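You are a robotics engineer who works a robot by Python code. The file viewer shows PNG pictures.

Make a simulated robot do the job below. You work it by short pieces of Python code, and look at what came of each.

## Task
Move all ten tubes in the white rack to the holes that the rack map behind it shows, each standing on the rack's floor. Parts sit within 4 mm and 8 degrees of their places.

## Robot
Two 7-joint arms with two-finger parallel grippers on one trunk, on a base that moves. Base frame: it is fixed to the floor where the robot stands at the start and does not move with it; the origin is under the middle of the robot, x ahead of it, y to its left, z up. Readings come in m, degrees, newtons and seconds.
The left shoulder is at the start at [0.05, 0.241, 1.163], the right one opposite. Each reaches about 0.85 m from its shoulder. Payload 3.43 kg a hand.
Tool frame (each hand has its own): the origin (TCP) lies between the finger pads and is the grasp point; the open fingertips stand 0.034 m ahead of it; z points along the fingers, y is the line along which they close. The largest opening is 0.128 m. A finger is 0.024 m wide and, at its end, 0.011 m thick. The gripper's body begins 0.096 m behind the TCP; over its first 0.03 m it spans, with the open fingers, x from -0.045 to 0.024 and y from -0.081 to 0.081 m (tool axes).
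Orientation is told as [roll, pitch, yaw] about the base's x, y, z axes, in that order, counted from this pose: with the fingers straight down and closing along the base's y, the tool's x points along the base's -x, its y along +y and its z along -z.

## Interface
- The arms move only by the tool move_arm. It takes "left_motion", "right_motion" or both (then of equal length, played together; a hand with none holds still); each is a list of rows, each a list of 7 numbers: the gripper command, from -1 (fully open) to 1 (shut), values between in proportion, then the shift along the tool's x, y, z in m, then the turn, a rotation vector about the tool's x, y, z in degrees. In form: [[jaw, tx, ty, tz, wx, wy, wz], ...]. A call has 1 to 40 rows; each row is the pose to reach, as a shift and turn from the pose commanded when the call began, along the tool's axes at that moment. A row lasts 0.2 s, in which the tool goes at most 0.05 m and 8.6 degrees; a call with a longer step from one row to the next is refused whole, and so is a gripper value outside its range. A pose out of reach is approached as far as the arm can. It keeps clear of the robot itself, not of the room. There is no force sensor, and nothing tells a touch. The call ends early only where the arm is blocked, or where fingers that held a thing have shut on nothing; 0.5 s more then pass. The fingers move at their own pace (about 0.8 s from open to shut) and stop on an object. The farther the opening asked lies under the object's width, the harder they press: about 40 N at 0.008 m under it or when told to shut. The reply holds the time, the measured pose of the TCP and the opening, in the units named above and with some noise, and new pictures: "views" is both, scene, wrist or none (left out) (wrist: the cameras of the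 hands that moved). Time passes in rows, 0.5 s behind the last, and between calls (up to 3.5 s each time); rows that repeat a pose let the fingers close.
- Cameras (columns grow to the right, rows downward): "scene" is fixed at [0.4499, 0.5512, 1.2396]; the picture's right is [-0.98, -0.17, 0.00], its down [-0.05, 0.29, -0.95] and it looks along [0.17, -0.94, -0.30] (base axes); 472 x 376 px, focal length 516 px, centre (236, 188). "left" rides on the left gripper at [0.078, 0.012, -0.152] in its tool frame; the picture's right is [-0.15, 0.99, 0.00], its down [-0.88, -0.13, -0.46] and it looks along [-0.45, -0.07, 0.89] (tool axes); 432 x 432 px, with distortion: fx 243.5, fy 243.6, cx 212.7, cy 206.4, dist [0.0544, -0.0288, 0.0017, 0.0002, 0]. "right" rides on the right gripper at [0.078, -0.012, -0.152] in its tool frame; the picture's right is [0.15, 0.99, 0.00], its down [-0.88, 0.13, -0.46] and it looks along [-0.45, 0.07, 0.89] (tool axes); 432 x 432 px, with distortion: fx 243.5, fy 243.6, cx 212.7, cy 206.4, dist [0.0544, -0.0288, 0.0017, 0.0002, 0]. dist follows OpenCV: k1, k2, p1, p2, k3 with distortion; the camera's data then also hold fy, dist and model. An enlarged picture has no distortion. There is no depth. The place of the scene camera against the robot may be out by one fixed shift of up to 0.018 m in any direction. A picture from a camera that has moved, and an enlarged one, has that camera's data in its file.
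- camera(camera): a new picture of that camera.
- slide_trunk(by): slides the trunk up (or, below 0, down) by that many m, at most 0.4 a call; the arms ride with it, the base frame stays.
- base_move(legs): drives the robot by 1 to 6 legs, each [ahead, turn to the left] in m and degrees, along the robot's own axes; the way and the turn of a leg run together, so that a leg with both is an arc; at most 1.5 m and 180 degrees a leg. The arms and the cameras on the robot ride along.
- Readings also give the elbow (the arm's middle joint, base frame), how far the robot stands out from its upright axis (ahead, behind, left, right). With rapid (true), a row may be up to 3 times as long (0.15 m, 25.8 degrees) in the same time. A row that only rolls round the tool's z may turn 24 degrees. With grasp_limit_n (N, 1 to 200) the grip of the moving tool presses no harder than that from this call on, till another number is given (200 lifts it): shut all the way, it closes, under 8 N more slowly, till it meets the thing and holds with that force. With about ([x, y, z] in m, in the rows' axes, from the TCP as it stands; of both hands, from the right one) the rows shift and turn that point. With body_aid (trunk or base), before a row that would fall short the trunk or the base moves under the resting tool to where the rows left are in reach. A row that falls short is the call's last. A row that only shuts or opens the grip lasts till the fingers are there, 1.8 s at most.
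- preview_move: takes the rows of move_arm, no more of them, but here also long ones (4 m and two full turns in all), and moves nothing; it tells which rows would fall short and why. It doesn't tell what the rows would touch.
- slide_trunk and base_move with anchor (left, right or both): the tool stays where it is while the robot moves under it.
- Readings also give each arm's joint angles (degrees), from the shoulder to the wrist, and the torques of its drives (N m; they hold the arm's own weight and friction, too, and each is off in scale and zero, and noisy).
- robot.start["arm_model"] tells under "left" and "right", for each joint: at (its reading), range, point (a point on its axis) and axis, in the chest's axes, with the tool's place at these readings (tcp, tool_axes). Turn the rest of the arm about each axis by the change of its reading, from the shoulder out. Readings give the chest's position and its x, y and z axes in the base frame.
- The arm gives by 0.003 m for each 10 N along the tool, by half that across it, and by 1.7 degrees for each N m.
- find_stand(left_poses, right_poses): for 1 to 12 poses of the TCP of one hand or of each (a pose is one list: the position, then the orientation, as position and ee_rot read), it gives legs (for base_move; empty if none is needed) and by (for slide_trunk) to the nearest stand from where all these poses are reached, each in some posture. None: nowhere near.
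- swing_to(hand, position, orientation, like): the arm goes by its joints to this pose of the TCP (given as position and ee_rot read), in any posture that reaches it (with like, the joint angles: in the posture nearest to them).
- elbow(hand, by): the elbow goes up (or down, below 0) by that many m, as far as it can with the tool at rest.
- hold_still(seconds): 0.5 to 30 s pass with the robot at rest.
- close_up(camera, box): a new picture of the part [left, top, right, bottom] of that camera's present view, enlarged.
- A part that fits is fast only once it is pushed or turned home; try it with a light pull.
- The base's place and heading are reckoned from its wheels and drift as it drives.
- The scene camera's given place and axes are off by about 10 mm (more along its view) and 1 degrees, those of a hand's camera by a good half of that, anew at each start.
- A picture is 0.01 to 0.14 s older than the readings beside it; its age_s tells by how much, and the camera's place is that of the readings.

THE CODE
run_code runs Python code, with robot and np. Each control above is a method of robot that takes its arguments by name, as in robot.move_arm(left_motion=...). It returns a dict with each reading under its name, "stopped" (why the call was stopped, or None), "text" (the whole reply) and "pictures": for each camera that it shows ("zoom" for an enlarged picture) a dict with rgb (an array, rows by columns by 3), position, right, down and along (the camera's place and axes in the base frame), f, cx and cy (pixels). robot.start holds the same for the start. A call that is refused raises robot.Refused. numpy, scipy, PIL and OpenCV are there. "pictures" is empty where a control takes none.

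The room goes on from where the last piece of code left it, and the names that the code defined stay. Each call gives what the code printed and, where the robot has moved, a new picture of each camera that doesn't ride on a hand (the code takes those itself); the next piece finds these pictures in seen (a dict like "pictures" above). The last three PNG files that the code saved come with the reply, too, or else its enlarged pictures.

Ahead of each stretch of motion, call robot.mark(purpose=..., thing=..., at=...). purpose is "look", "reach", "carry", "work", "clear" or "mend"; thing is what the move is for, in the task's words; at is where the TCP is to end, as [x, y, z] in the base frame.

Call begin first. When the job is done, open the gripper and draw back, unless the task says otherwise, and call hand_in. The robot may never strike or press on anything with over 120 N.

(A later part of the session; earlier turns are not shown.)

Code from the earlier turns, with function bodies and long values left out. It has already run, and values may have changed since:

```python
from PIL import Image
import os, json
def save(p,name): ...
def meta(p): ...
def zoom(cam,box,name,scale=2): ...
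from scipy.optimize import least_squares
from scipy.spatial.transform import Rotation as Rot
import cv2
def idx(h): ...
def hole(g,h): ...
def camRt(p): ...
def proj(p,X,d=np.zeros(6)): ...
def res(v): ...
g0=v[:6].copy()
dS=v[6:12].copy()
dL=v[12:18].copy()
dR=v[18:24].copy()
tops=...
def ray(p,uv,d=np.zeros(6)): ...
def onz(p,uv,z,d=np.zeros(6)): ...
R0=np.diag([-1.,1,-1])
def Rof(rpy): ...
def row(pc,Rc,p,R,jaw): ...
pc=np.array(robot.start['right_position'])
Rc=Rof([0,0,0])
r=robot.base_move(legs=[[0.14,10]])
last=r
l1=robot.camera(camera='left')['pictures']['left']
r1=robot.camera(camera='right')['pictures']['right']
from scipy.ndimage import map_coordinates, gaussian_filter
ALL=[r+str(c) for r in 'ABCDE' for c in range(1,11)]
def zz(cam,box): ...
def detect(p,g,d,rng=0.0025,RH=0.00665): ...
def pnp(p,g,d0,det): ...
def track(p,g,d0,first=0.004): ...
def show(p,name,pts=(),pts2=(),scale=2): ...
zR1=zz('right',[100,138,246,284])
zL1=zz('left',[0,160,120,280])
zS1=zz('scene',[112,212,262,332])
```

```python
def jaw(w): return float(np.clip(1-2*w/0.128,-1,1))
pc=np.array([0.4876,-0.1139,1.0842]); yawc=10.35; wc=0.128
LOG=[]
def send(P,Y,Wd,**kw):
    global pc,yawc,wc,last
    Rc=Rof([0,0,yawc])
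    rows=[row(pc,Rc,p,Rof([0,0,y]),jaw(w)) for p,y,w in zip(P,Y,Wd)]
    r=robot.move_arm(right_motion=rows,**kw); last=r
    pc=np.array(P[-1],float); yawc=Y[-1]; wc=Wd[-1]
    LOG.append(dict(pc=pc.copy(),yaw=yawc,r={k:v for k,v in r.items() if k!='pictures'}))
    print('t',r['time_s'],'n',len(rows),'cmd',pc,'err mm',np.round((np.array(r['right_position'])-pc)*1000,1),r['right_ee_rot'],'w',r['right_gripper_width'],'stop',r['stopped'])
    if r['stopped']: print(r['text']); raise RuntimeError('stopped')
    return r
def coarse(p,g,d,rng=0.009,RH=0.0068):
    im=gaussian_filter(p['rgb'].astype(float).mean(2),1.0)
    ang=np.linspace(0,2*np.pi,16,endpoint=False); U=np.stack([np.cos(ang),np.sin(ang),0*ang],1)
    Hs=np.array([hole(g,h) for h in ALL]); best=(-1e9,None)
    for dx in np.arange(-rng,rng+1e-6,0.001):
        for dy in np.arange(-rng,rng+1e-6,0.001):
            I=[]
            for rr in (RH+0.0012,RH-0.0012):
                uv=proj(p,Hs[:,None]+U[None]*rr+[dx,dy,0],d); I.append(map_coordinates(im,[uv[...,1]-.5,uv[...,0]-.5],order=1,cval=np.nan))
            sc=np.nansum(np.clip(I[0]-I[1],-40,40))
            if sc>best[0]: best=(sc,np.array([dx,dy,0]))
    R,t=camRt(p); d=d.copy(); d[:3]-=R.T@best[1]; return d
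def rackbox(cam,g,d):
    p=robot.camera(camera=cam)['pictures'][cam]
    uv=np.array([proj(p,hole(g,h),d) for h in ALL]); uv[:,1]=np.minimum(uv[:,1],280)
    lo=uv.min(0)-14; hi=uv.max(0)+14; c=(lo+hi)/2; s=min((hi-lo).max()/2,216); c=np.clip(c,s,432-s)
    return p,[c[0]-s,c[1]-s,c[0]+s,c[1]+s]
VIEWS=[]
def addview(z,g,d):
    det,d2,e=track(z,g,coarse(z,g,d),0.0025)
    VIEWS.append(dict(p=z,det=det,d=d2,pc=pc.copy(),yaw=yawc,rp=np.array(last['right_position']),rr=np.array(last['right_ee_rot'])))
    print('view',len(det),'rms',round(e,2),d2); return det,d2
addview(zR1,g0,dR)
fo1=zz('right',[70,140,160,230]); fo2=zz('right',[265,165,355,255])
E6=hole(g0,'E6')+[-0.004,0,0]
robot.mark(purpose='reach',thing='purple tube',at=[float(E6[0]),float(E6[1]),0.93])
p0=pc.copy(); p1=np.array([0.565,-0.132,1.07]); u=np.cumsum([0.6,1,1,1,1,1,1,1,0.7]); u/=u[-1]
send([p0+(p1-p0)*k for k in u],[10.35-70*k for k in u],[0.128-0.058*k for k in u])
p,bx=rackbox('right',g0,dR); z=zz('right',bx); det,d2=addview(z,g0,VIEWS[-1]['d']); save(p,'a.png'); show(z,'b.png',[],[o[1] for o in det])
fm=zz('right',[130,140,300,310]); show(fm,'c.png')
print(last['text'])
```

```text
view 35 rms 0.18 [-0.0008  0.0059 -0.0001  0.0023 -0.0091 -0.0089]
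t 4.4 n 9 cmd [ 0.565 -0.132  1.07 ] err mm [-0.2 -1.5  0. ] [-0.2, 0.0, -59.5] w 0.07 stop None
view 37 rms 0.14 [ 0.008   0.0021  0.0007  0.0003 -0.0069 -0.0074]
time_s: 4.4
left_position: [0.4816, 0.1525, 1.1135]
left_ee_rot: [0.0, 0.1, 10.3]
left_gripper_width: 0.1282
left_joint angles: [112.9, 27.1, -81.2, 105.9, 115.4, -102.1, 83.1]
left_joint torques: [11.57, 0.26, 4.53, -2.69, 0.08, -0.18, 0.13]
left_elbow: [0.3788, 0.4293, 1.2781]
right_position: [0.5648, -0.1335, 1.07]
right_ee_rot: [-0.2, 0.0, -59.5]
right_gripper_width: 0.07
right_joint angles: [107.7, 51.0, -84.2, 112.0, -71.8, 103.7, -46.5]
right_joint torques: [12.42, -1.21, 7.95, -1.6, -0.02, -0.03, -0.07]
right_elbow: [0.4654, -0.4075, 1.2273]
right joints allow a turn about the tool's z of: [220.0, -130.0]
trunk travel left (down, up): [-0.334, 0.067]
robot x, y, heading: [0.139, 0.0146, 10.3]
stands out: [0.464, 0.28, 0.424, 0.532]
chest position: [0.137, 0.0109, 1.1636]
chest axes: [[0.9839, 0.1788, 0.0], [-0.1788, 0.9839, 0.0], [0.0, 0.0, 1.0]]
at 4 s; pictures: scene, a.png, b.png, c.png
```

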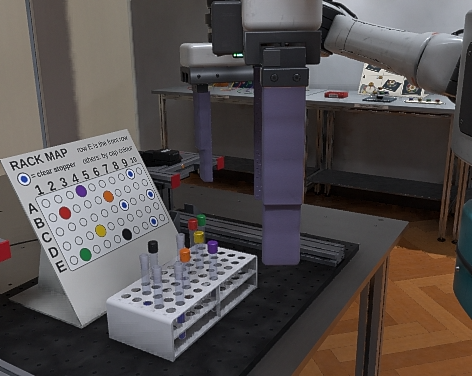

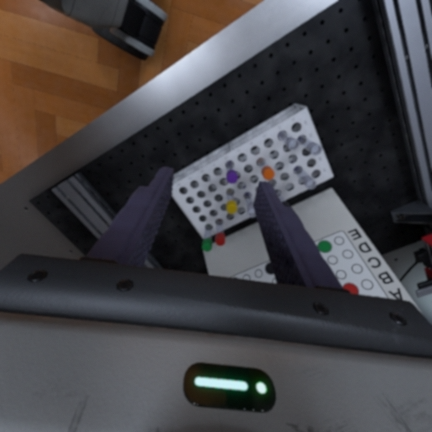

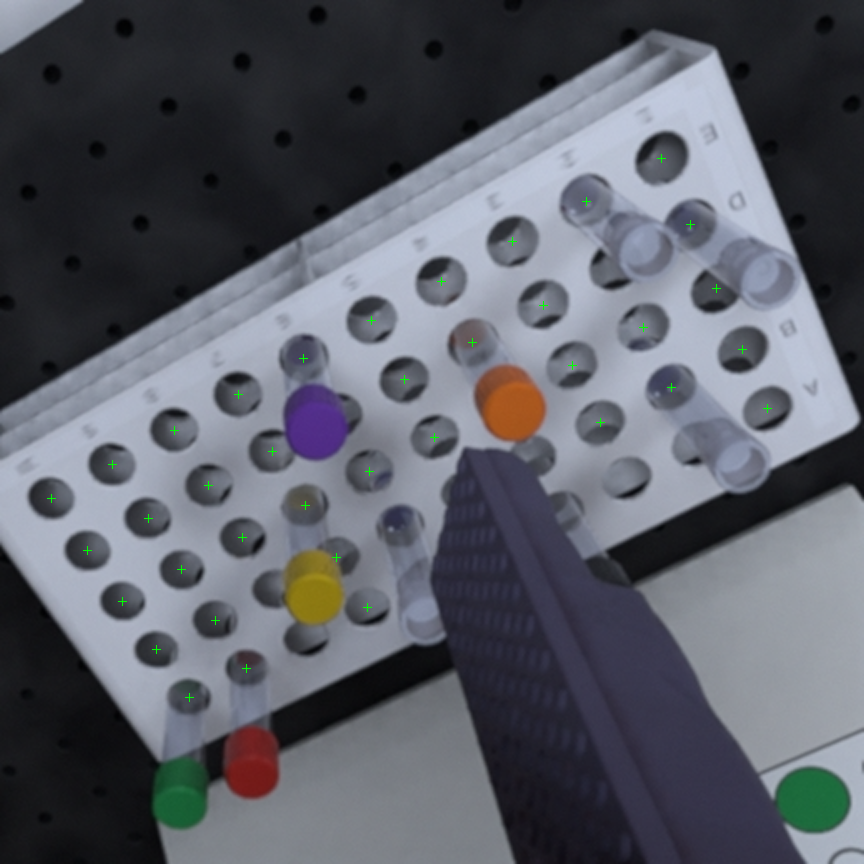

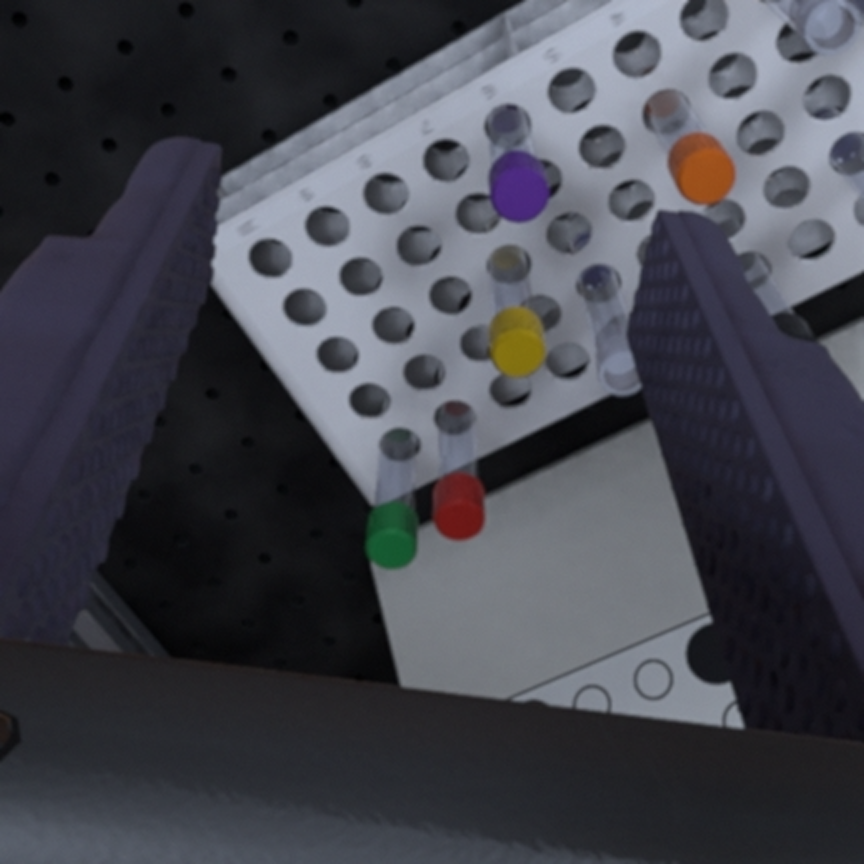

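```python
YAW=-125.0
p0=pc.copy(); p1=np.array([E6[0],E6[1]+0.003,0.985]); u=np.cumsum([0.6,1,1,1,1,1,1,1,0.6]); u/=u[-1]
P=[np.r_[p0[:2]+(p1-p0)[:2]*(1-(1-k)**1.6),p0[2]+(p1-p0)[2]*k] for k in u]
y0=yawc
send(P,[y0+(YAW-y0)*k for k in u],[0.07+(0.026-0.07)*min(1,k*1.3) for k in u])
p,bx=rackbox('right',g0,dR); z=zz('right',bx); det,d2=addview(z,g0,dR); save(p,'a.png'); show(z,'b.png',[],[o[1] for o in det])
fh=zz('right',[165,140,275,250]); sh=zz('scene',[165,185,265,285])
Image.fromarray(np.vstack([np.pad(show(fh,None),((0,0),(0,80),(0,0))),show(sh,None)])).save('c.png')
print(last['text'])
```

```text
t 6.6 n 9 cmd [ 0.6055 -0.1387  0.985 ] err mm [-0.5 -0.1 -1.1] [0.0, -0.1, -125.2] w 0.0262 stop None
view 37 rms 0.22 [ 0.0078 -0.0078 -0.0035  0.0025 -0.0081 -0.0071]
time_s: 6.6
left_position: [0.4816, 0.1524, 1.1135]
left_ee_rot: [0.0, 0.1, 10.3]
left_gripper_width: 0.1282
left_joint angles: [113.0, 27.1, -81.1, 105.8, 115.5, -102.2, 83.1]
left_joint torques: [11.36, -0.81, 4.42, -2.96, 0.08, -0.15, 0.11]
left_elbow: [0.3788, 0.4293, 1.2781]
right_position: [0.605, -0.1388, 0.9839]
right_ee_rot: [0.0, -0.1, -125.2]
right_gripper_width: 0.0262
right_joint angles: [101.3, 51.6, -93.5, 108.7, -81.5, 93.0, 12.7]
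right_joint torques: [12.19, -0.62, 8.17, -0.72, -0.04, -0.12, -0.14]
right_elbow: [0.4698, -0.4062, 1.2011]
right joints allow a turn about the tool's z of: [160.0, -180.0]
trunk travel left (down, up): [-0.334, 0.067]
robot x, y, heading: [0.139, 0.0146, 10.3]
stands out: [0.502, 0.28, 0.424, 0.534]
chest position: [0.1371, 0.0109, 1.1628]
chest axes: [[0.9839, 0.1788, 0.0], [-0.1788, 0.9839, 0.0], [0.0, 0.0, 1.0]]
at 7 s; pictures: scene, a.png, b.png, c.png
```

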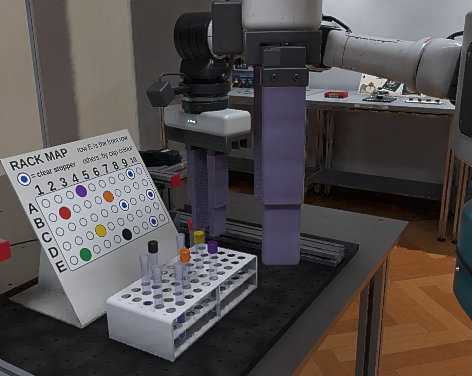

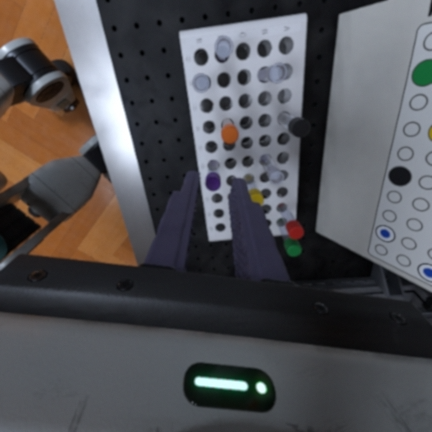

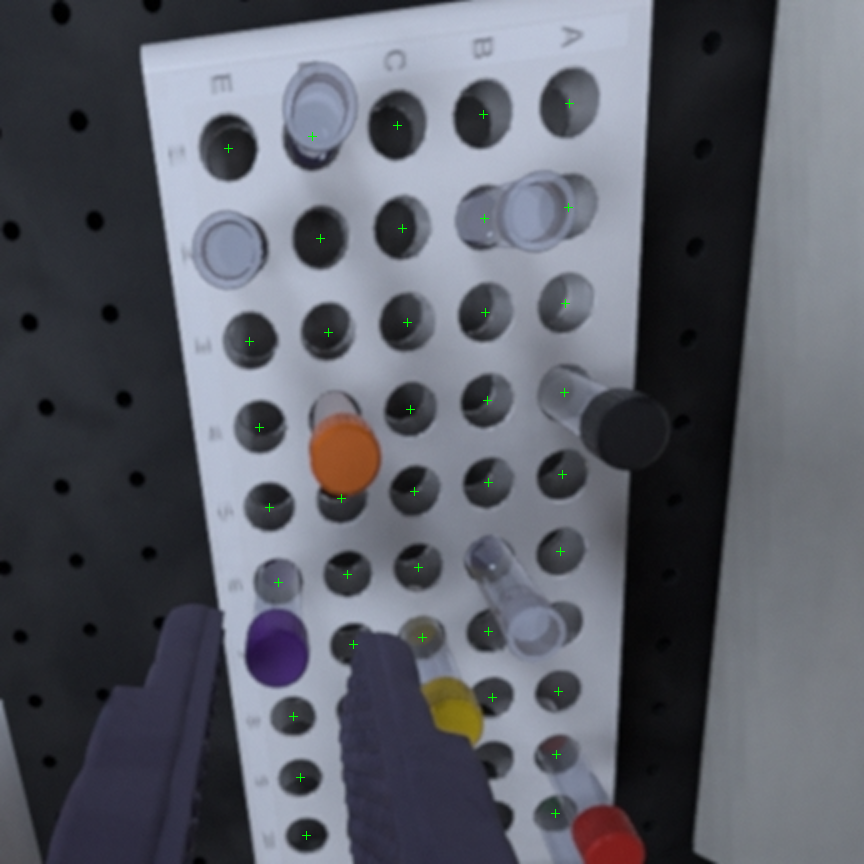

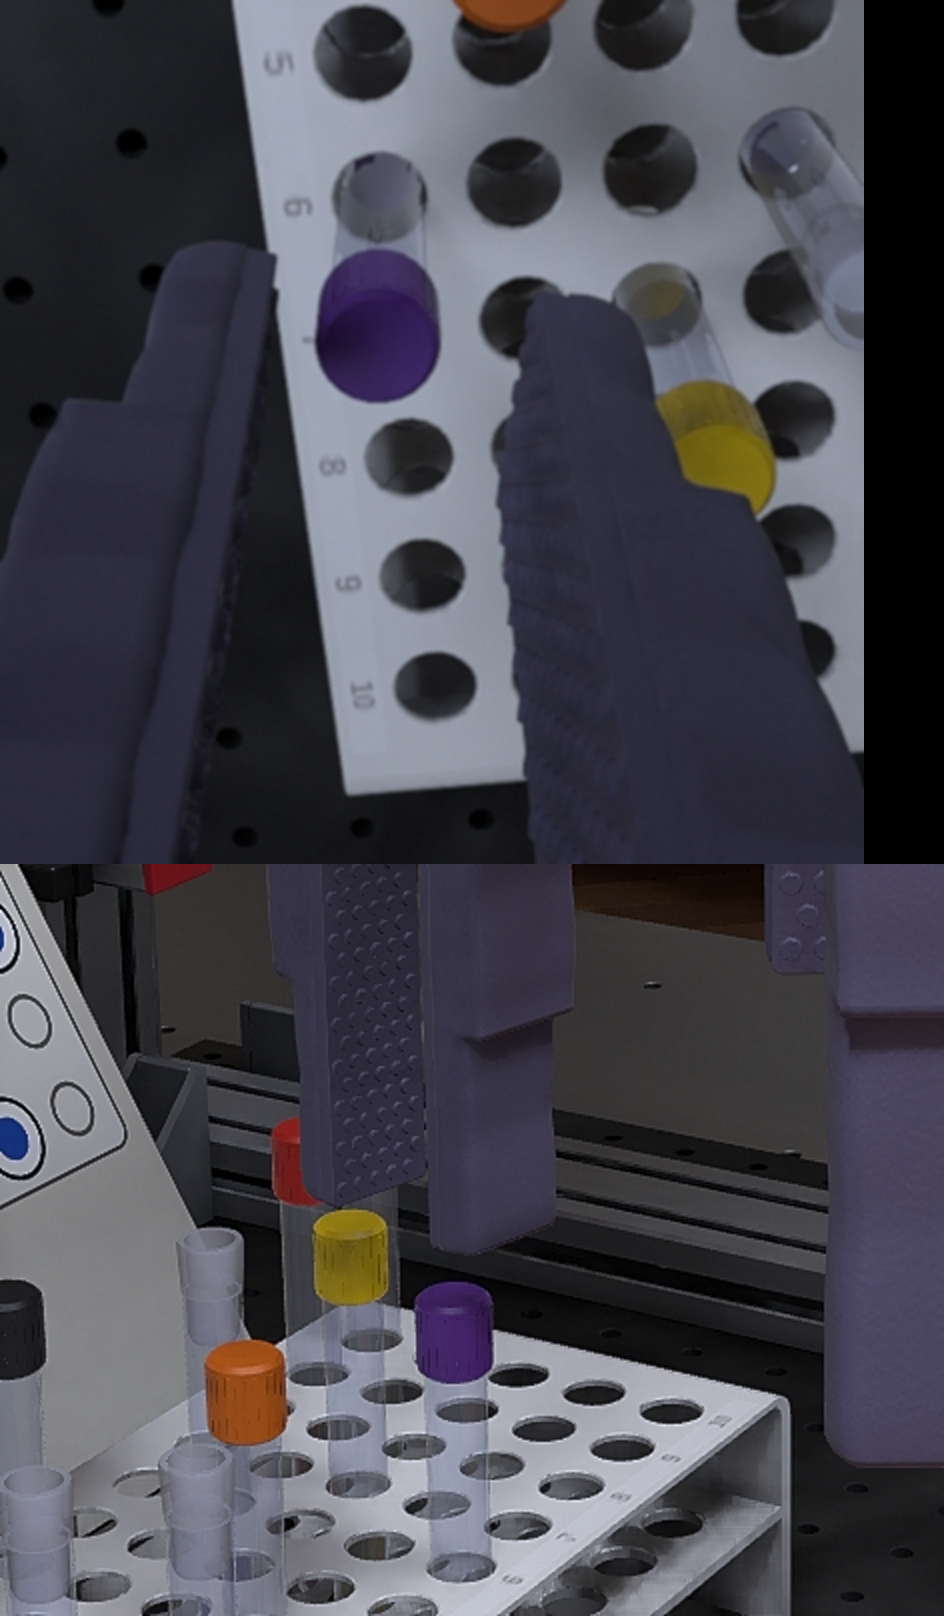

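```python
Ts=[];Rs=[]
for V in VIEWS:
    Rt=Rof([0,0,V['yaw']]); R,t=camRt(V['p']); Ts.append(Rt.T@(t-V['pc'])); Rs.append(Rt.T@R); print(Ts[-1], Rt.T@(t-V['rp']), Rs[-1].T.ravel())
tN=np.array([0.078,-0.012,-0.152]); RN=Rot.from_matrix(Rs).mean().as_matrix()
def camtool(d): return RN@Rot.from_rotvec(d[3:]).as_matrix(), tN+RN@d[:3]
def pin(p,q): return np.stack([p['f']*q[...,0]/q[...,2]+p['cx'],p['f']*q[...,1]/q[...,2]+p['cy']],-1)
def projT(p,Xt,d):
    R,t=camtool(d); return pin(p,(np.asarray(Xt)-t)@R)
def toolpose(V,e): return Rot.from_rotvec(e[3:]).as_matrix()@Rof([0,0,V['yaw']]), V['pc']+e[:3]
detS,_,_=track(zS1,g0,dS)
FT=[(fm,-0.035,(221,146)),(fm,0.035,(658,212)),(fh,-0.0131,(276,255)),(fh,0.0131,(540,293))]
def ba(usef=True):
    n=len(VIEWS)
    def res(v):
        g=v[:6]; d=v[6:12]; ds=v[12:18]; ft=v[18:21]; o=[]
        for i,V in enumerate(VIEWS):
            e=v[21+6*i:27+6*i]; Rt,pt=toolpose(V,e)
            X=np.array([hole(g,q[0]) for q in V['det']]); uv=np.array([q[1] for q in V['det']])
            o+=[(projT(V['p'],(X-pt)@Rt,d)-uv).ravel()/0.25,e[:3]/0.0004,e[3:]/0.0014]
        X=np.array([hole(g,q[0]) for q in detS]); uv=np.array([q[1] for q in detS])
        o+=[(proj(zS1,X,ds)-uv).ravel()/0.25,ds[:3]/0.012,ds[3:]/0.017,d[:3]/0.005,d[3:]/0.009,(ft-[0.011,0,0.033])/[0.001,0.001,0.0015]]
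        if usef:
            for p,y,uv in FT: o.append((projT(p,[ft[0],y+np.sign(y)*ft[1],ft[2]],d)-np.array(uv)/2)/1.2)
        return np.concatenate(o)
    s=least_squares(res,np.r_[g0,dR,dS,0.011,0,0.033,np.zeros(6*n)],x_scale=0.01)
    sd=np.sqrt(np.diag(np.linalg.inv(s.jac.T@s.jac))); v=s.x
    print('cost',s.cost,len(s.fun)); print('g',v[:4],np.degrees(v[3]),v[4:6]*1000,'sd',sd[:6]*1000); print('d',v[6:12]*1000,sd[6:12]*1000); print('ds',v[12:18],'ft',v[18:21]); print(v[21:].reshape(-1,6)*1000)
    Rt,pt=toolpose(VIEWS[-1],v[-6:]); print('E6 in tool',(hole(v[:6],'E6')-pt)@Rt*1000)
    return v
v=ba(False); v=ba(True)
g=v[:6].copy(); dH=v[6:12].copy(); dS1=v[12:18].copy()
Rt,pt=toolpose(VIEWS[-1],v[-6:])
C=[pt+Rt@np.array([x,s*y,0.034]) for x in(-.012,.012) for s in(-1,1) for y in(0.0131,0.0241)]
show(sh,'a.png',[proj(sh,c,dS1) for c in C],[proj(sh,hole(g,h)+[0,0,0.0595],dS1) for h in tops]);
```

```text
[ 0.0782 -0.0112 -0.1517] [ 0.0782 -0.0112 -0.1524] [ 0.1438  0.9896  0.0006 -0.8814  0.1283 -0.4546 -0.45    0.0648  0.8907]
[ 0.0779 -0.0135 -0.1532] [ 0.0791 -0.0126 -0.1532] [ 0.1493  0.9888  0.0026 -0.8802  0.1341 -0.4553 -0.4506  0.0656  0.8903]
[ 0.0761 -0.0118 -0.1524] [ 0.0764 -0.0115 -0.1535] [ 0.1418  0.9899  0.0002 -0.8802  0.1261 -0.4576 -0.453   0.0647  0.8891]
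cost 89.99769977930133 327
g [ 0.6416 -0.1464  0.8699 -0.3576] -20.489376861666823 [19.5672 20.9558] sd [0.6172 0.6956 4.9173 6.2764 0.102  0.1075]
d [ 0.9707  0.5606 -2.3374  1.4605 -9.5516 -6.0262] [0.8909 2.2401 4.1246 1.2641 3.1237 5.6022]
ds [ 0.0083  0.0096  0.0145  0.0048 -0.0021  0.0125] ft [ 0.011 -0.     0.033]
[[ 0.0859  0.0435  0.1092 -0.4561  0.4399 -0.3293]
 [-0.1524  0.0298  0.0103 -0.6741  0.1578  3.981 ]
 [ 0.0734 -0.0597 -0.1045 -0.33   -0.4517 -3.6333]]
E6 in tool [ -5.4922  -1.3513 115.0338]
cost 91.16524699827247 335
g [ 0.6417 -0.1462  0.8734 -0.3562] -20.408488324595616 [19.5645 20.9527] sd [0.4766 0.5301 2.4344 4.1498 0.0841 0.0889]
d [ 0.8943  2.1262 -5.4223  1.47   -9.01   -7.3431] [0.4292 1.0652 2.0826 1.2489 2.1233 3.7304]
ds [ 0.0092  0.0063  0.0135  0.0048 -0.0035  0.0121] ft [0.0112 0.0009 0.0334]
[[ 0.0942 -0.0102  0.1022 -0.5057  0.4414 -0.4001]
 [-0.1436  0.0261  0.0046 -0.6465  0.1014  3.9608]
 [ 0.0573 -0.002  -0.0957 -0.3015 -0.4541 -3.6373]]
E6 in tool [ -5.463   -1.3396 111.5415]
at 7 s; pictures: a.png
```

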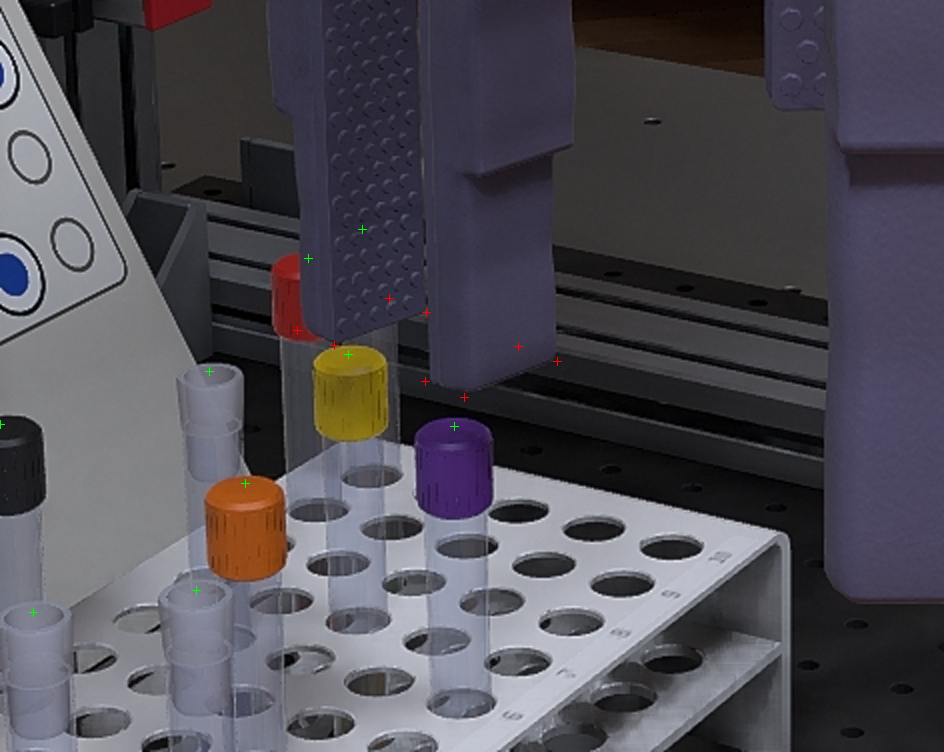

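```python
ZG=0.940
def at(h,z): return np.r_[hole(g,h)[:2],z]
T=at('E6',ZG)
robot.mark(purpose='reach',thing='purple tube',at=T.tolist())
p0=pc.copy()
P=[np.r_[p0[:2]+(T-p0)[:2]*k,z] for k,z in[(0.7,0.979),(1,0.966),(1,0.950),(1,ZG)]]
send(P,[YAW]*4,[0.026]*4)
p,bx=rackbox('right',g,dH); z=zz('right',bx); det,d2=addview(z,g,dH); show(z,'b.png',[],[o[1] for o in det])
f=zz('right',[170,160,260,250]); show(f,'a.png',[projT(f,[0,0,zc],dH) for zc in(0.0085,0.025,0.067)])
s_=zz('scene',[165,205,265,305]); show(s_,'c.png')
v=ba(True)
```

```text
t 7.8 n 4 cmd [ 0.6013 -0.1424  0.94  ] err mm [-1.4 -0.4 -0.1] [0.0, -0.1, -125.0] w 0.0262 stop None
view 32 rms 0.17 [ 0.0019  0.001  -0.0053  0.0031 -0.0105 -0.007 ]
cost 106.66146889603444 405
g [ 0.642  -0.1461  0.8722 -0.3552] -20.352062232936095 [19.6497 21.0286] sd [0.3704 0.4718 2.3026 3.9792 0.0635 0.0669]
d [ 0.8493  1.9011 -5.7986  1.6619 -8.3293 -8.1796] [0.4137 1.0334 2.0365 1.0477 2.0038 3.5823]
ds [ 0.0102  0.0067  0.0107  0.0046 -0.0048  0.012 ] ft [0.0115 0.0009 0.0334]
[[-0.0051  0.064   0.1249 -0.6534  0.1284 -0.5039]
 [-0.1214 -0.0042 -0.0481 -0.896  -0.2321  3.9614]
 [ 0.1452  0.0331 -0.4057 -0.0918 -0.5725 -3.6518]
 [-0.0092 -0.0819  0.3395  0.2891 -0.3694  0.161 ]]
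E6 in tool [ 0.2654  0.06   68.1032]
at 8 s; pictures: scene, b.png, a.png, c.png
```

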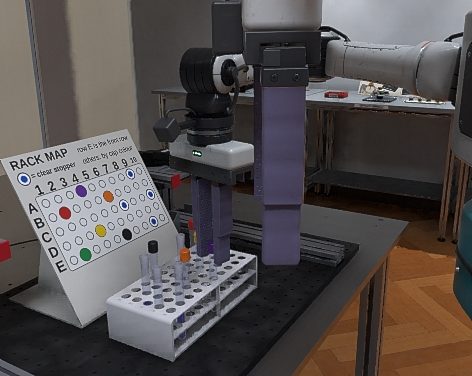

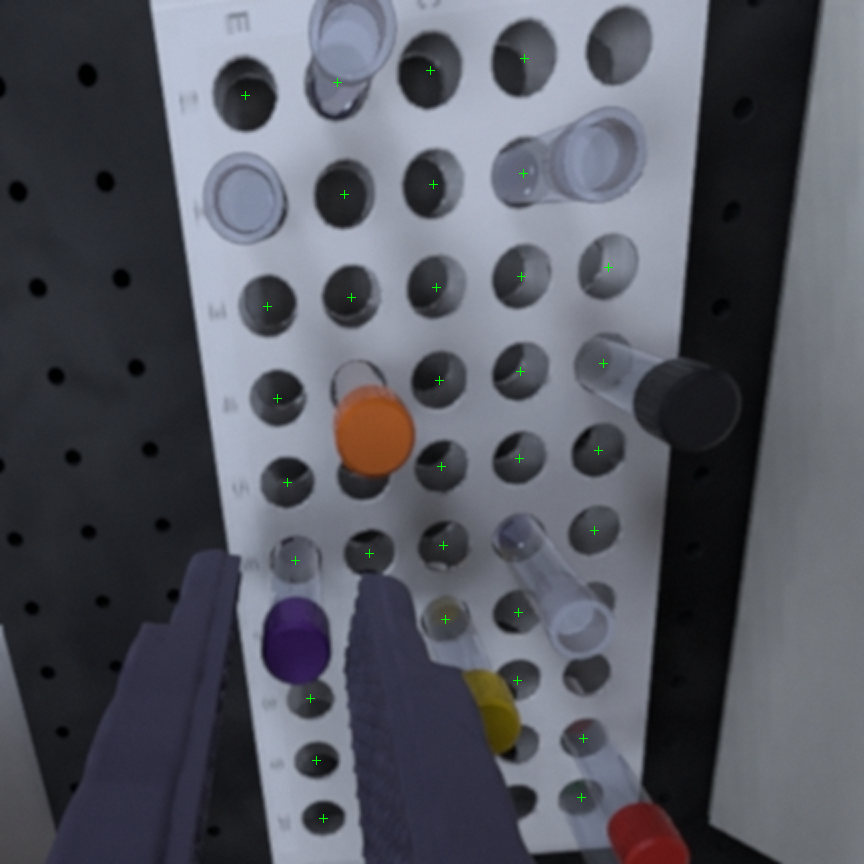

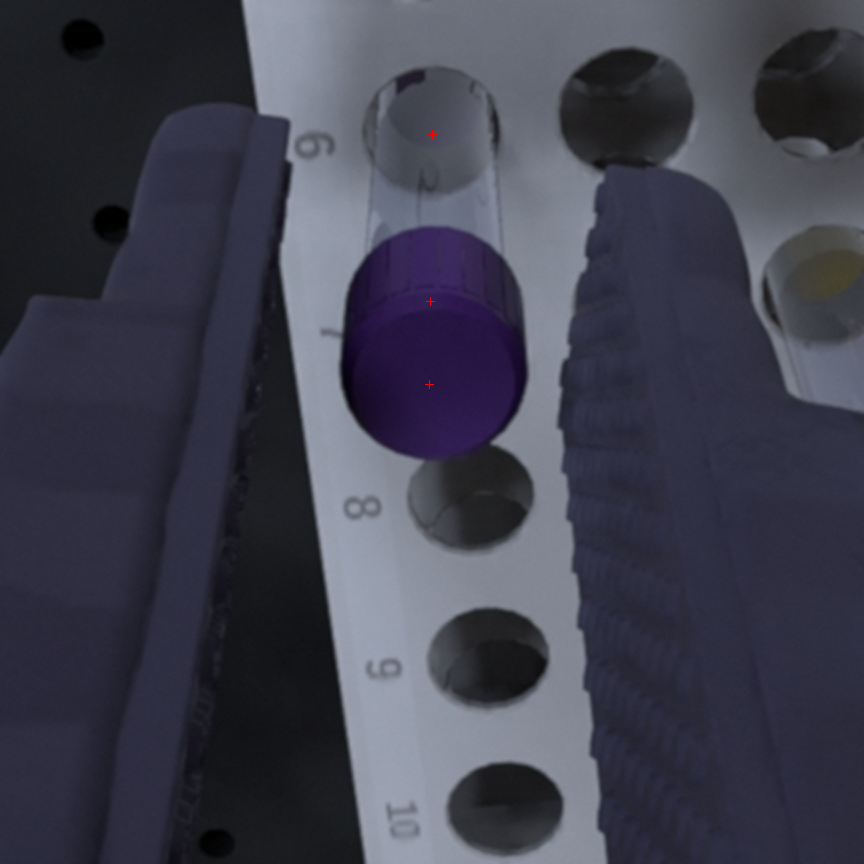

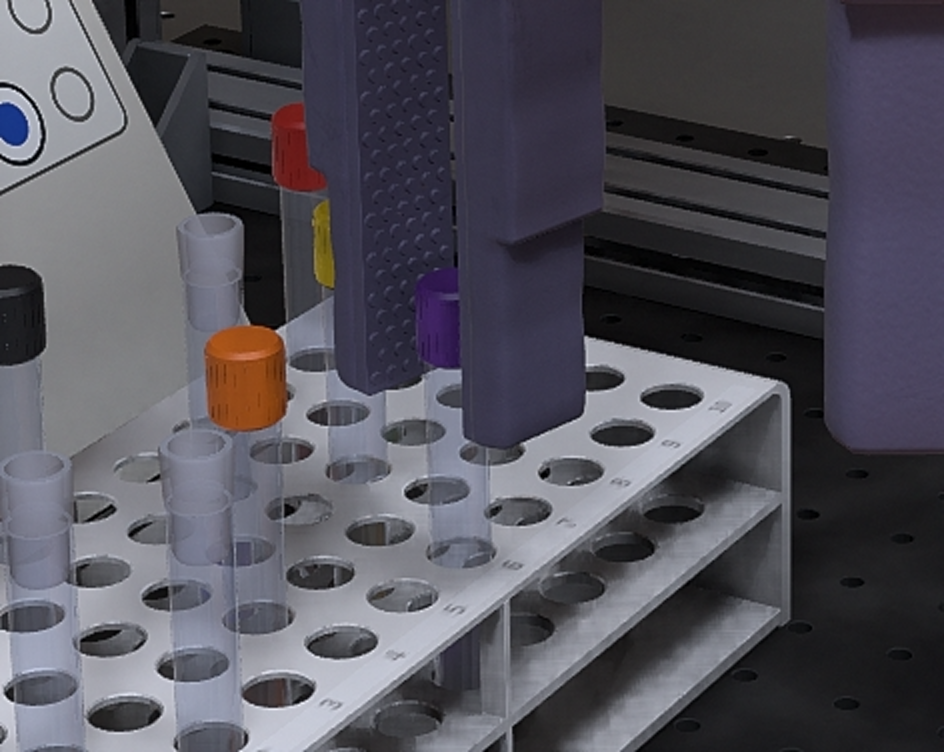

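```python
g=v[:6].copy(); dH=v[6:12].copy(); dS1=v[12:18].copy()
occ={'D1':'clear','E2':'clear','B2':'clear','B6':'clear','A4':'black','D4':'orange','E6':'purple','C7':'yellow','A9':'red','A10':'green'}
DEPTH=0.057; TOP=0.059; HOV=0.064
def ss(t): t=np.clip(t,0,1); return 0.5*(3*t**2-2*t**3)+0.5*(10*t**3-15*t**4+6*t**5)
def segdist(p,a,b):
    k=np.clip((p-a)@(b-a)/((b-a)@(b-a)),0,1); return np.linalg.norm(a+k*(b-a)-p)
def lagged(p0,P,tau):
    Q=np.vstack([p0,P]+[P[-1]]*4); t=np.arange(0,(len(Q)-1)*0.2,0.01)
    C=np.stack([np.interp(t,np.arange(len(Q))*0.2,Q[:,i]) for i in range(3)],1)
    if tau==0: return C
    from scipy.signal import lfilter
    al=1-np.exp(-0.01/tau); return p0+lfilter([al],[1,al-1],C-p0,axis=0)
def arch(p0,p1,zt,ok,vup=0.16,vdn=0.14,vl=0.21):
    D=np.linalg.norm((p1-p0)[:2])
    T1=max(0.6,1.69*(zt-p0[2])/vup); T2=max(0.8,1.69*D/vl); T3=max(0.6,1.69*(zt-p1[2])/vdn)
    cands=[]
    for s2 in np.arange(0.2,T1+0.45,0.05):
        for s3 in np.arange(T1,s2+T2+0.45,0.05):
            if s3+T3>=s2+T2: cands.append((round(s3+T3,3),-s2,s3))
    for Tt,s2,s3 in sorted(cands):
        s2=-s2; n=int(np.ceil(Tt/0.2-0.2)); t=np.arange(1,n+1)*Tt/n
        P=np.c_[p0[:2]+np.outer(ss((t-s2)/T2),(p1-p0)[:2]),p0[2]+(zt-p0[2])*ss(t/T1)-(zt-p1[2])*ss((t-s3)/T3)]; P[-1]=p1
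        if np.linalg.norm(np.diff(np.vstack([p0,P]),axis=0),axis=1).max()>0.049: continue
        if all(ok(lagged(p0,P,tau)) for tau in(0,0.22)): return list(P)
    raise RuntimeError('no path')
def carrypath(src,dst):
    p0=pc.copy(); off=p0[:2]-hole(g,src)[:2]; p1=np.r_[hole(g,dst)[:2]+off,p0[2]+HOV]
    O=[hole(g,h)[:2] for h in occ if h!=src]; A=hole(g,src)[:2]; B=hole(g,dst)[:2]
    lim=[min(0.0195,np.linalg.norm(o-A)-0.002,np.linalg.norm(o-B)-0.002) for o in O]
    high=any(segdist(o,A,B)<l for o,l in zip(O,lim))
    def ok(C):
        xy=C[:,:2]-off; b=C[:,2]-p0[2]-DEPTH
        if np.any((b<0.004)&(np.linalg.norm(xy-A,axis=1)>0.0004)): return False
        for o,l in zip(O,lim):
            if np.any((np.linalg.norm(xy-o,axis=1)<l)&(b<TOP+0.008)): return False
        return True
    print('high' if high else 'low', round(min(segdist(o,A,B) for o in O),4))
    return arch(p0,p1,p0[2]+(0.133 if high else 0.080),ok,vup=0.2 if high else 0.15,vdn=0.16)
def locate():
    p,bx=rackbox('right',g,dH); z=zz('right',bx)
    Rt=Rof([0,0,yawc]); R,t=camtool(dH); Rw=Rt@R
    z.update(position=pc+Rt@t,right=Rw[:,0],down=Rw[:,1],along=Rw[:,2])
    det,d2,e=track(z,g,np.zeros(6),0.003)
    V=dict(p=z,det=det,d=d2,pc=pc.copy(),yaw=yawc,rp=np.array(last['right_position']),rr=np.array(last['right_ee_rot'])); VIEWS.append(V)
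    X=np.array([hole(g,q[0]) for q in det]); uv=np.array([q[1] for q in det])
    def res(e):
        Rt,pt=toolpose(V,e); return np.r_[(projT(z,(X-pt)@Rt,dH)-uv).ravel()/0.25,e[:3]/[0.003,0.003,0.001],e[3:]/[0.0015,0.0015,0.02]]
    s=least_squares(res,np.zeros(6),x_scale=0.001,loss='soft_l1'); V['e']=s.x
    print('locate n',len(det),'hand-vs-rack err mm',np.round(s.x[:3]*1000,2),'deg',np.round(np.degrees(s.x[3:]),2))
    return toolpose(V,s.x)
def scenezoom(X,half=40):
    c=proj(robot.start['pictures']['scene'],X,dS1); return zz('scene',[c[0]-half,c[1]-half*0.8,c[0]+half,c[1]+half*0.8])
def carry(src,dst):
    global grip
    grip=dict(src=src,dst=dst,z=pc[2],off=pc[:2]-hole(g,src)[:2],name=occ[src])
    P=carrypath(src,dst)
    robot.mark(purpose='carry',thing=NAME(occ[src]),at=[float(P[-1][0]),float(P[-1][1]),float(pc[2])])
    P=[pc.copy()]+P
    send(P,[YAW]*len(P),[0.0]*len(P),grasp_limit_n=15)
    occ.pop(src)
def NAME(c): return 'tube with a clear stopper' if c=='clear' else c+' tube'
print(np.array(carrypath('E6','E8'))-pc)
carry('E6','E8')
Rt,pt=locate()
f=zz('right',[176,135,256,215]); show(f,'a.png',[projT(f,[0,0,zc],dH) for zc in(0.0085,0.119)],[projT(f,(hole(g,'E8')-pt)@Rt,dH)])
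s_=scenezoom(hole(g,'E8')+[0,0,0.03],50); show(s_,'b.png',[proj(s_,pt+Rt@[0,0,zc],dS1) for zc in(0.06,0.119,0.125)],[proj(s_,hole(g,'E8'),dS1)])
zl2=zz('left',[0,160,100,260]); show(zl2,'c.png');
```

```text
low 0.0393
[[ 0.      0.      0.0076]
 [ 0.      0.      0.0307]
 [ 0.      0.      0.0588]
 [-0.     -0.0001  0.077 ]
 [-0.0023 -0.0062  0.08  ]
 [-0.0077 -0.0208  0.0758]
 [-0.0129 -0.0347  0.0675]
 [-0.0146 -0.0394  0.064 ]]
low 0.0393
t 11.9 n 9 cmd [ 0.5867 -0.1818  1.004 ] err mm [-0.5 -0.3 -0.8] [0.1, -0.1, -125.0] w 0.0134 stop None
locate n 40 hand-vs-rack err mm [ 0.48 -0.25 -0.26] deg [-0.1  -0.02  0.02]
at 12 s; pictures: scene, a.png, b.png, c.png
```

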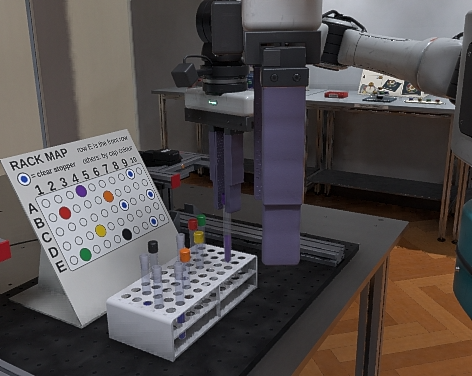

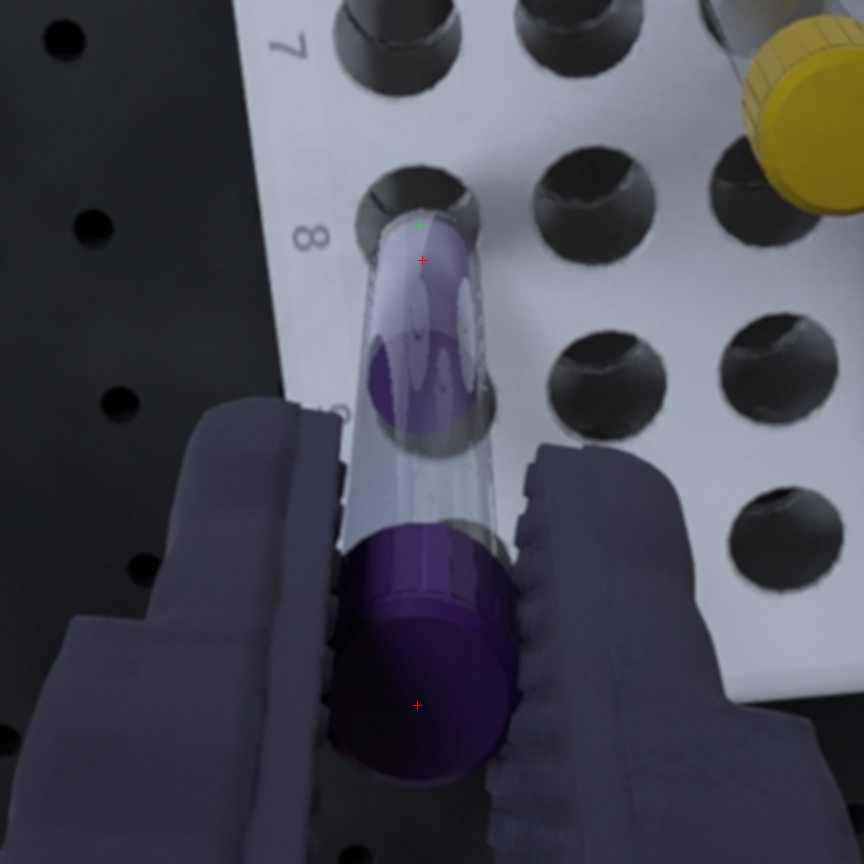

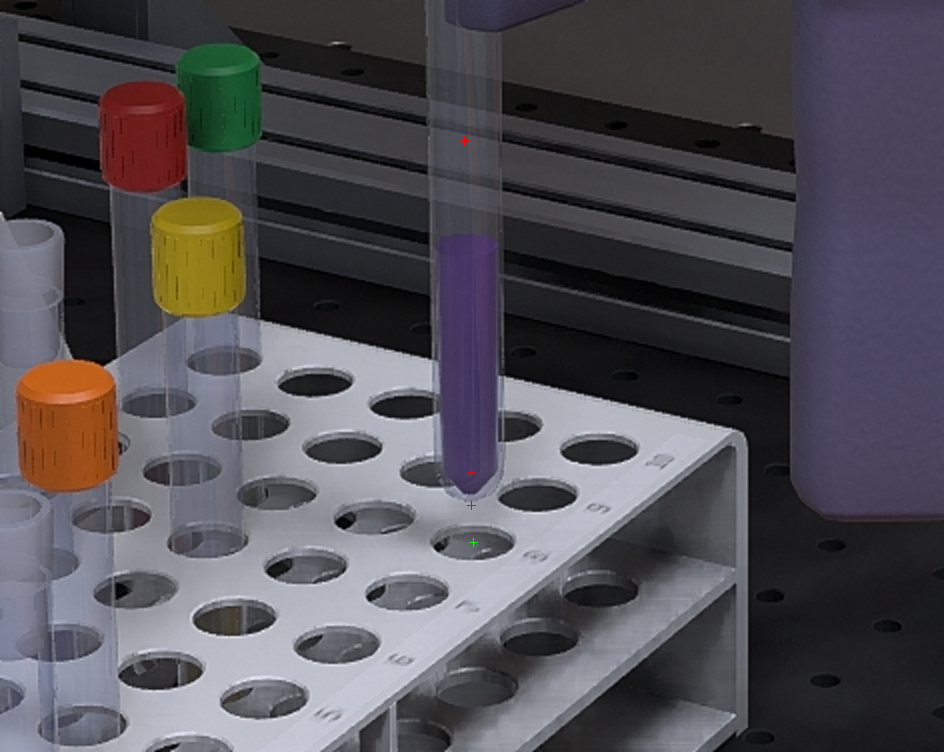

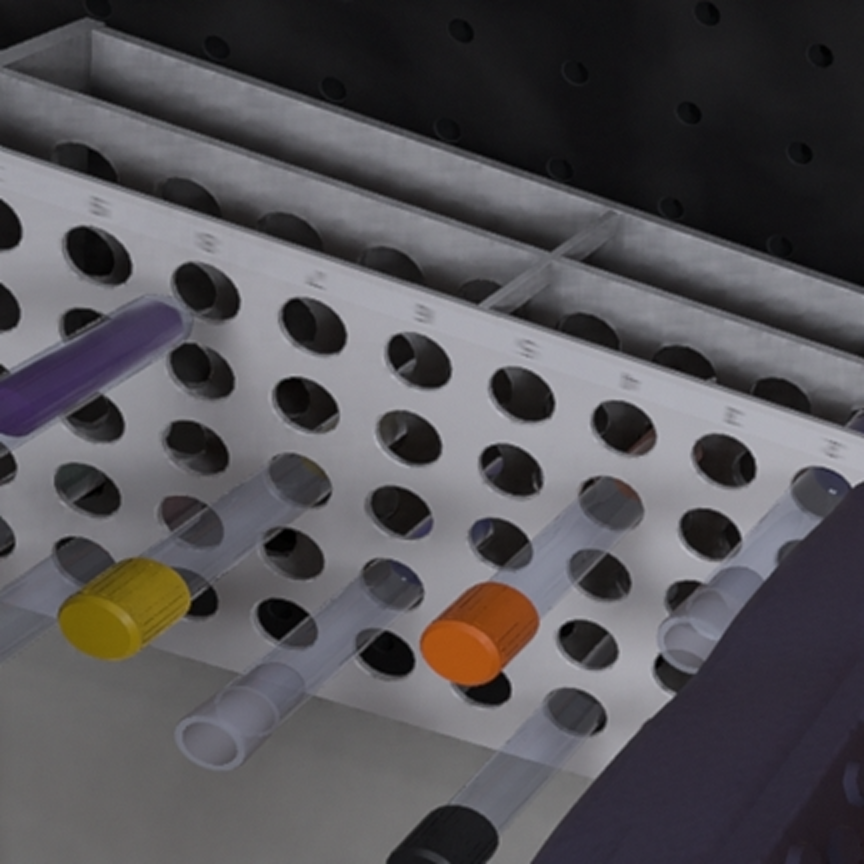

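```python
def lateral(p,prj,cam,A,B,k0):
    # A top, B tip centre (tool frame), cam: camera centre in tool frame
    im=np.dstack([gaussian_filter(p['rgb'][...,i].astype(float),0.7) for i in range(3)])
    n=np.cross(B-A,B-cam); n/=np.linalg.norm(n)
    ks=np.linspace(k0,1,60); ss_=np.arange(-0.0075,0.00751,0.0001); best=[]
    for o in np.arange(-0.004,0.00401,0.0001):
        X=A+ks[:,None,None]*(B+o*n-A)+ss_[None,:,None]*n; uv=prj(X)
        I=np.stack([map_coordinates(im[...,i],[uv[...,1]-.5,uv[...,0]-.5],order=1,mode='nearest') for i in range(3)],-1)
        G=np.percentile(np.linalg.norm(np.gradient(I,axis=1),axis=2),35,axis=0)
        m=(abs(ss_)>0.0043)&(abs(ss_)<0.0065)
        best.append((np.sqrt(G*G[::-1])[m].sum(),o))
    return n,max(best)[1]
def tip():
    global corr
    dst=grip['dst']; Rt,pt=locate()
    o=Rof([0,0,YAW]).T@np.r_[-grip['off'],0]; A=np.array([o[0],0.0003,0.016]); B=np.array([o[0],0,0.119])
    f=zz('right',[176,135,256,215]); s_=scenezoom(hole(g,dst)+[0,0,0.03],42)
    pf=lambda X:projT(f,X,dH); ps=lambda X:proj(s_,pt+X@Rt.T,dS1)
    n1,o1=lateral(f,pf,camtool(dH)[1],A,B,0.55)
    cs=Rt.T@(ray(s_,(0,0),dS1)[0]-pt); n2,o2=lateral(s_,ps,cs,A,B,0.62)
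    B2=B+np.r_[np.linalg.solve(np.array([n1[:2],n2[:2]]),[o1,o2]),0]
    corr=(hole(g,dst)-(pt+Rt@B2))[:2]
    print('tip in tool mm',np.round(B2*1000,1),'correction mm',np.round(corr*1000,2))
    Ht=(hole(g,dst)-pt)@Rt
    ims=[]
    for p,pr,n in((f,pf,n1),(s_,ps,n2)):
        ims.append(show(p,None,[pr(B2+n*k) for k in(-0.006,0,0.006)]+[pr(np.array([o[0],0.0003,0.0095]))],[pr(Ht)]))
    Image.fromarray(np.hstack([ims[0][:,150:720],np.pad(ims[1][:,170:780],((0,864-ims[1].shape[0]),(0,0),(0,0)))])).save('tip.png')
def insert():
    T=np.r_[pc[:2]+corr,grip['z']]; z0=pc[2]
    robot.mark(purpose='carry',thing=NAME(grip['name']),at=T.tolist())
    P=[np.r_[T[:2],z0+(T[2]-z0)*k] for k in(0.04,0.15,0.35,0.6,0.82,0.95,1)]
    send(P,[YAW]*7,[0.0]*7); occ[grip['dst']]=grip['name']
    print('torques',LOG[-2]['r']['right_joint torques'],last['right_joint torques'])
    check(grip['dst'],'ins.png')
def check(h,name):
    Rt,pt=locate(); H=hole(g,h); print(h,'hole in tool mm',np.round((H-pt)@Rt*1000,1))
    f=zz('right',[166,150,266,250]); s_=zz('scene',[100,200,280,365])
    a=show(f,None,[projT(f,(H+[0,0,TOP]-pt)@Rt,dH)],[projT(f,(H-pt)@Rt,dH)])
    b=show(s_,None,[proj(s_,hole(g,k)+[0,0,TOP],dS1) for k in occ],[proj(s_,hole(g,k),dS1) for k in('A1','E1','E10',h)])
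    Image.fromarray(np.hstack([a[:752,100:764],b[:,100:850]])).save(name)
for n in('a.png','b.png','c.png'): os.remove(n)
tip()
if np.linalg.norm(corr)<0.0016: insert()
```

```text
locate n 40 hand-vs-rack err mm [ 0.48 -0.25 -0.26] deg [-0.1  -0.02  0.02]
tip in tool mm [ -0.1   0.1 119. ] correction mm [-0.39  0.7 ]
t 13.8 n 7 cmd [ 0.5863 -0.1811  0.94  ] err mm [-1.  -0.3 -1.7] [-0.2, -0.1, -125.2] w 0.0134 stop None
torques [10.73, -2.63, 8.13, -1.18, -0.06, 0.05, -0.1] [10.77, -0.57, 8.39, -0.2, 0.03, -0.01, -0.1]
locate n 31 hand-vs-rack err mm [ 0.95 -0.34  0.14] deg [0.01 0.01 0.04]
E8 hole in tool mm [-0.4 -0.1 67.9]
at 14 s; pictures: scene, tip.png, ins.png
```

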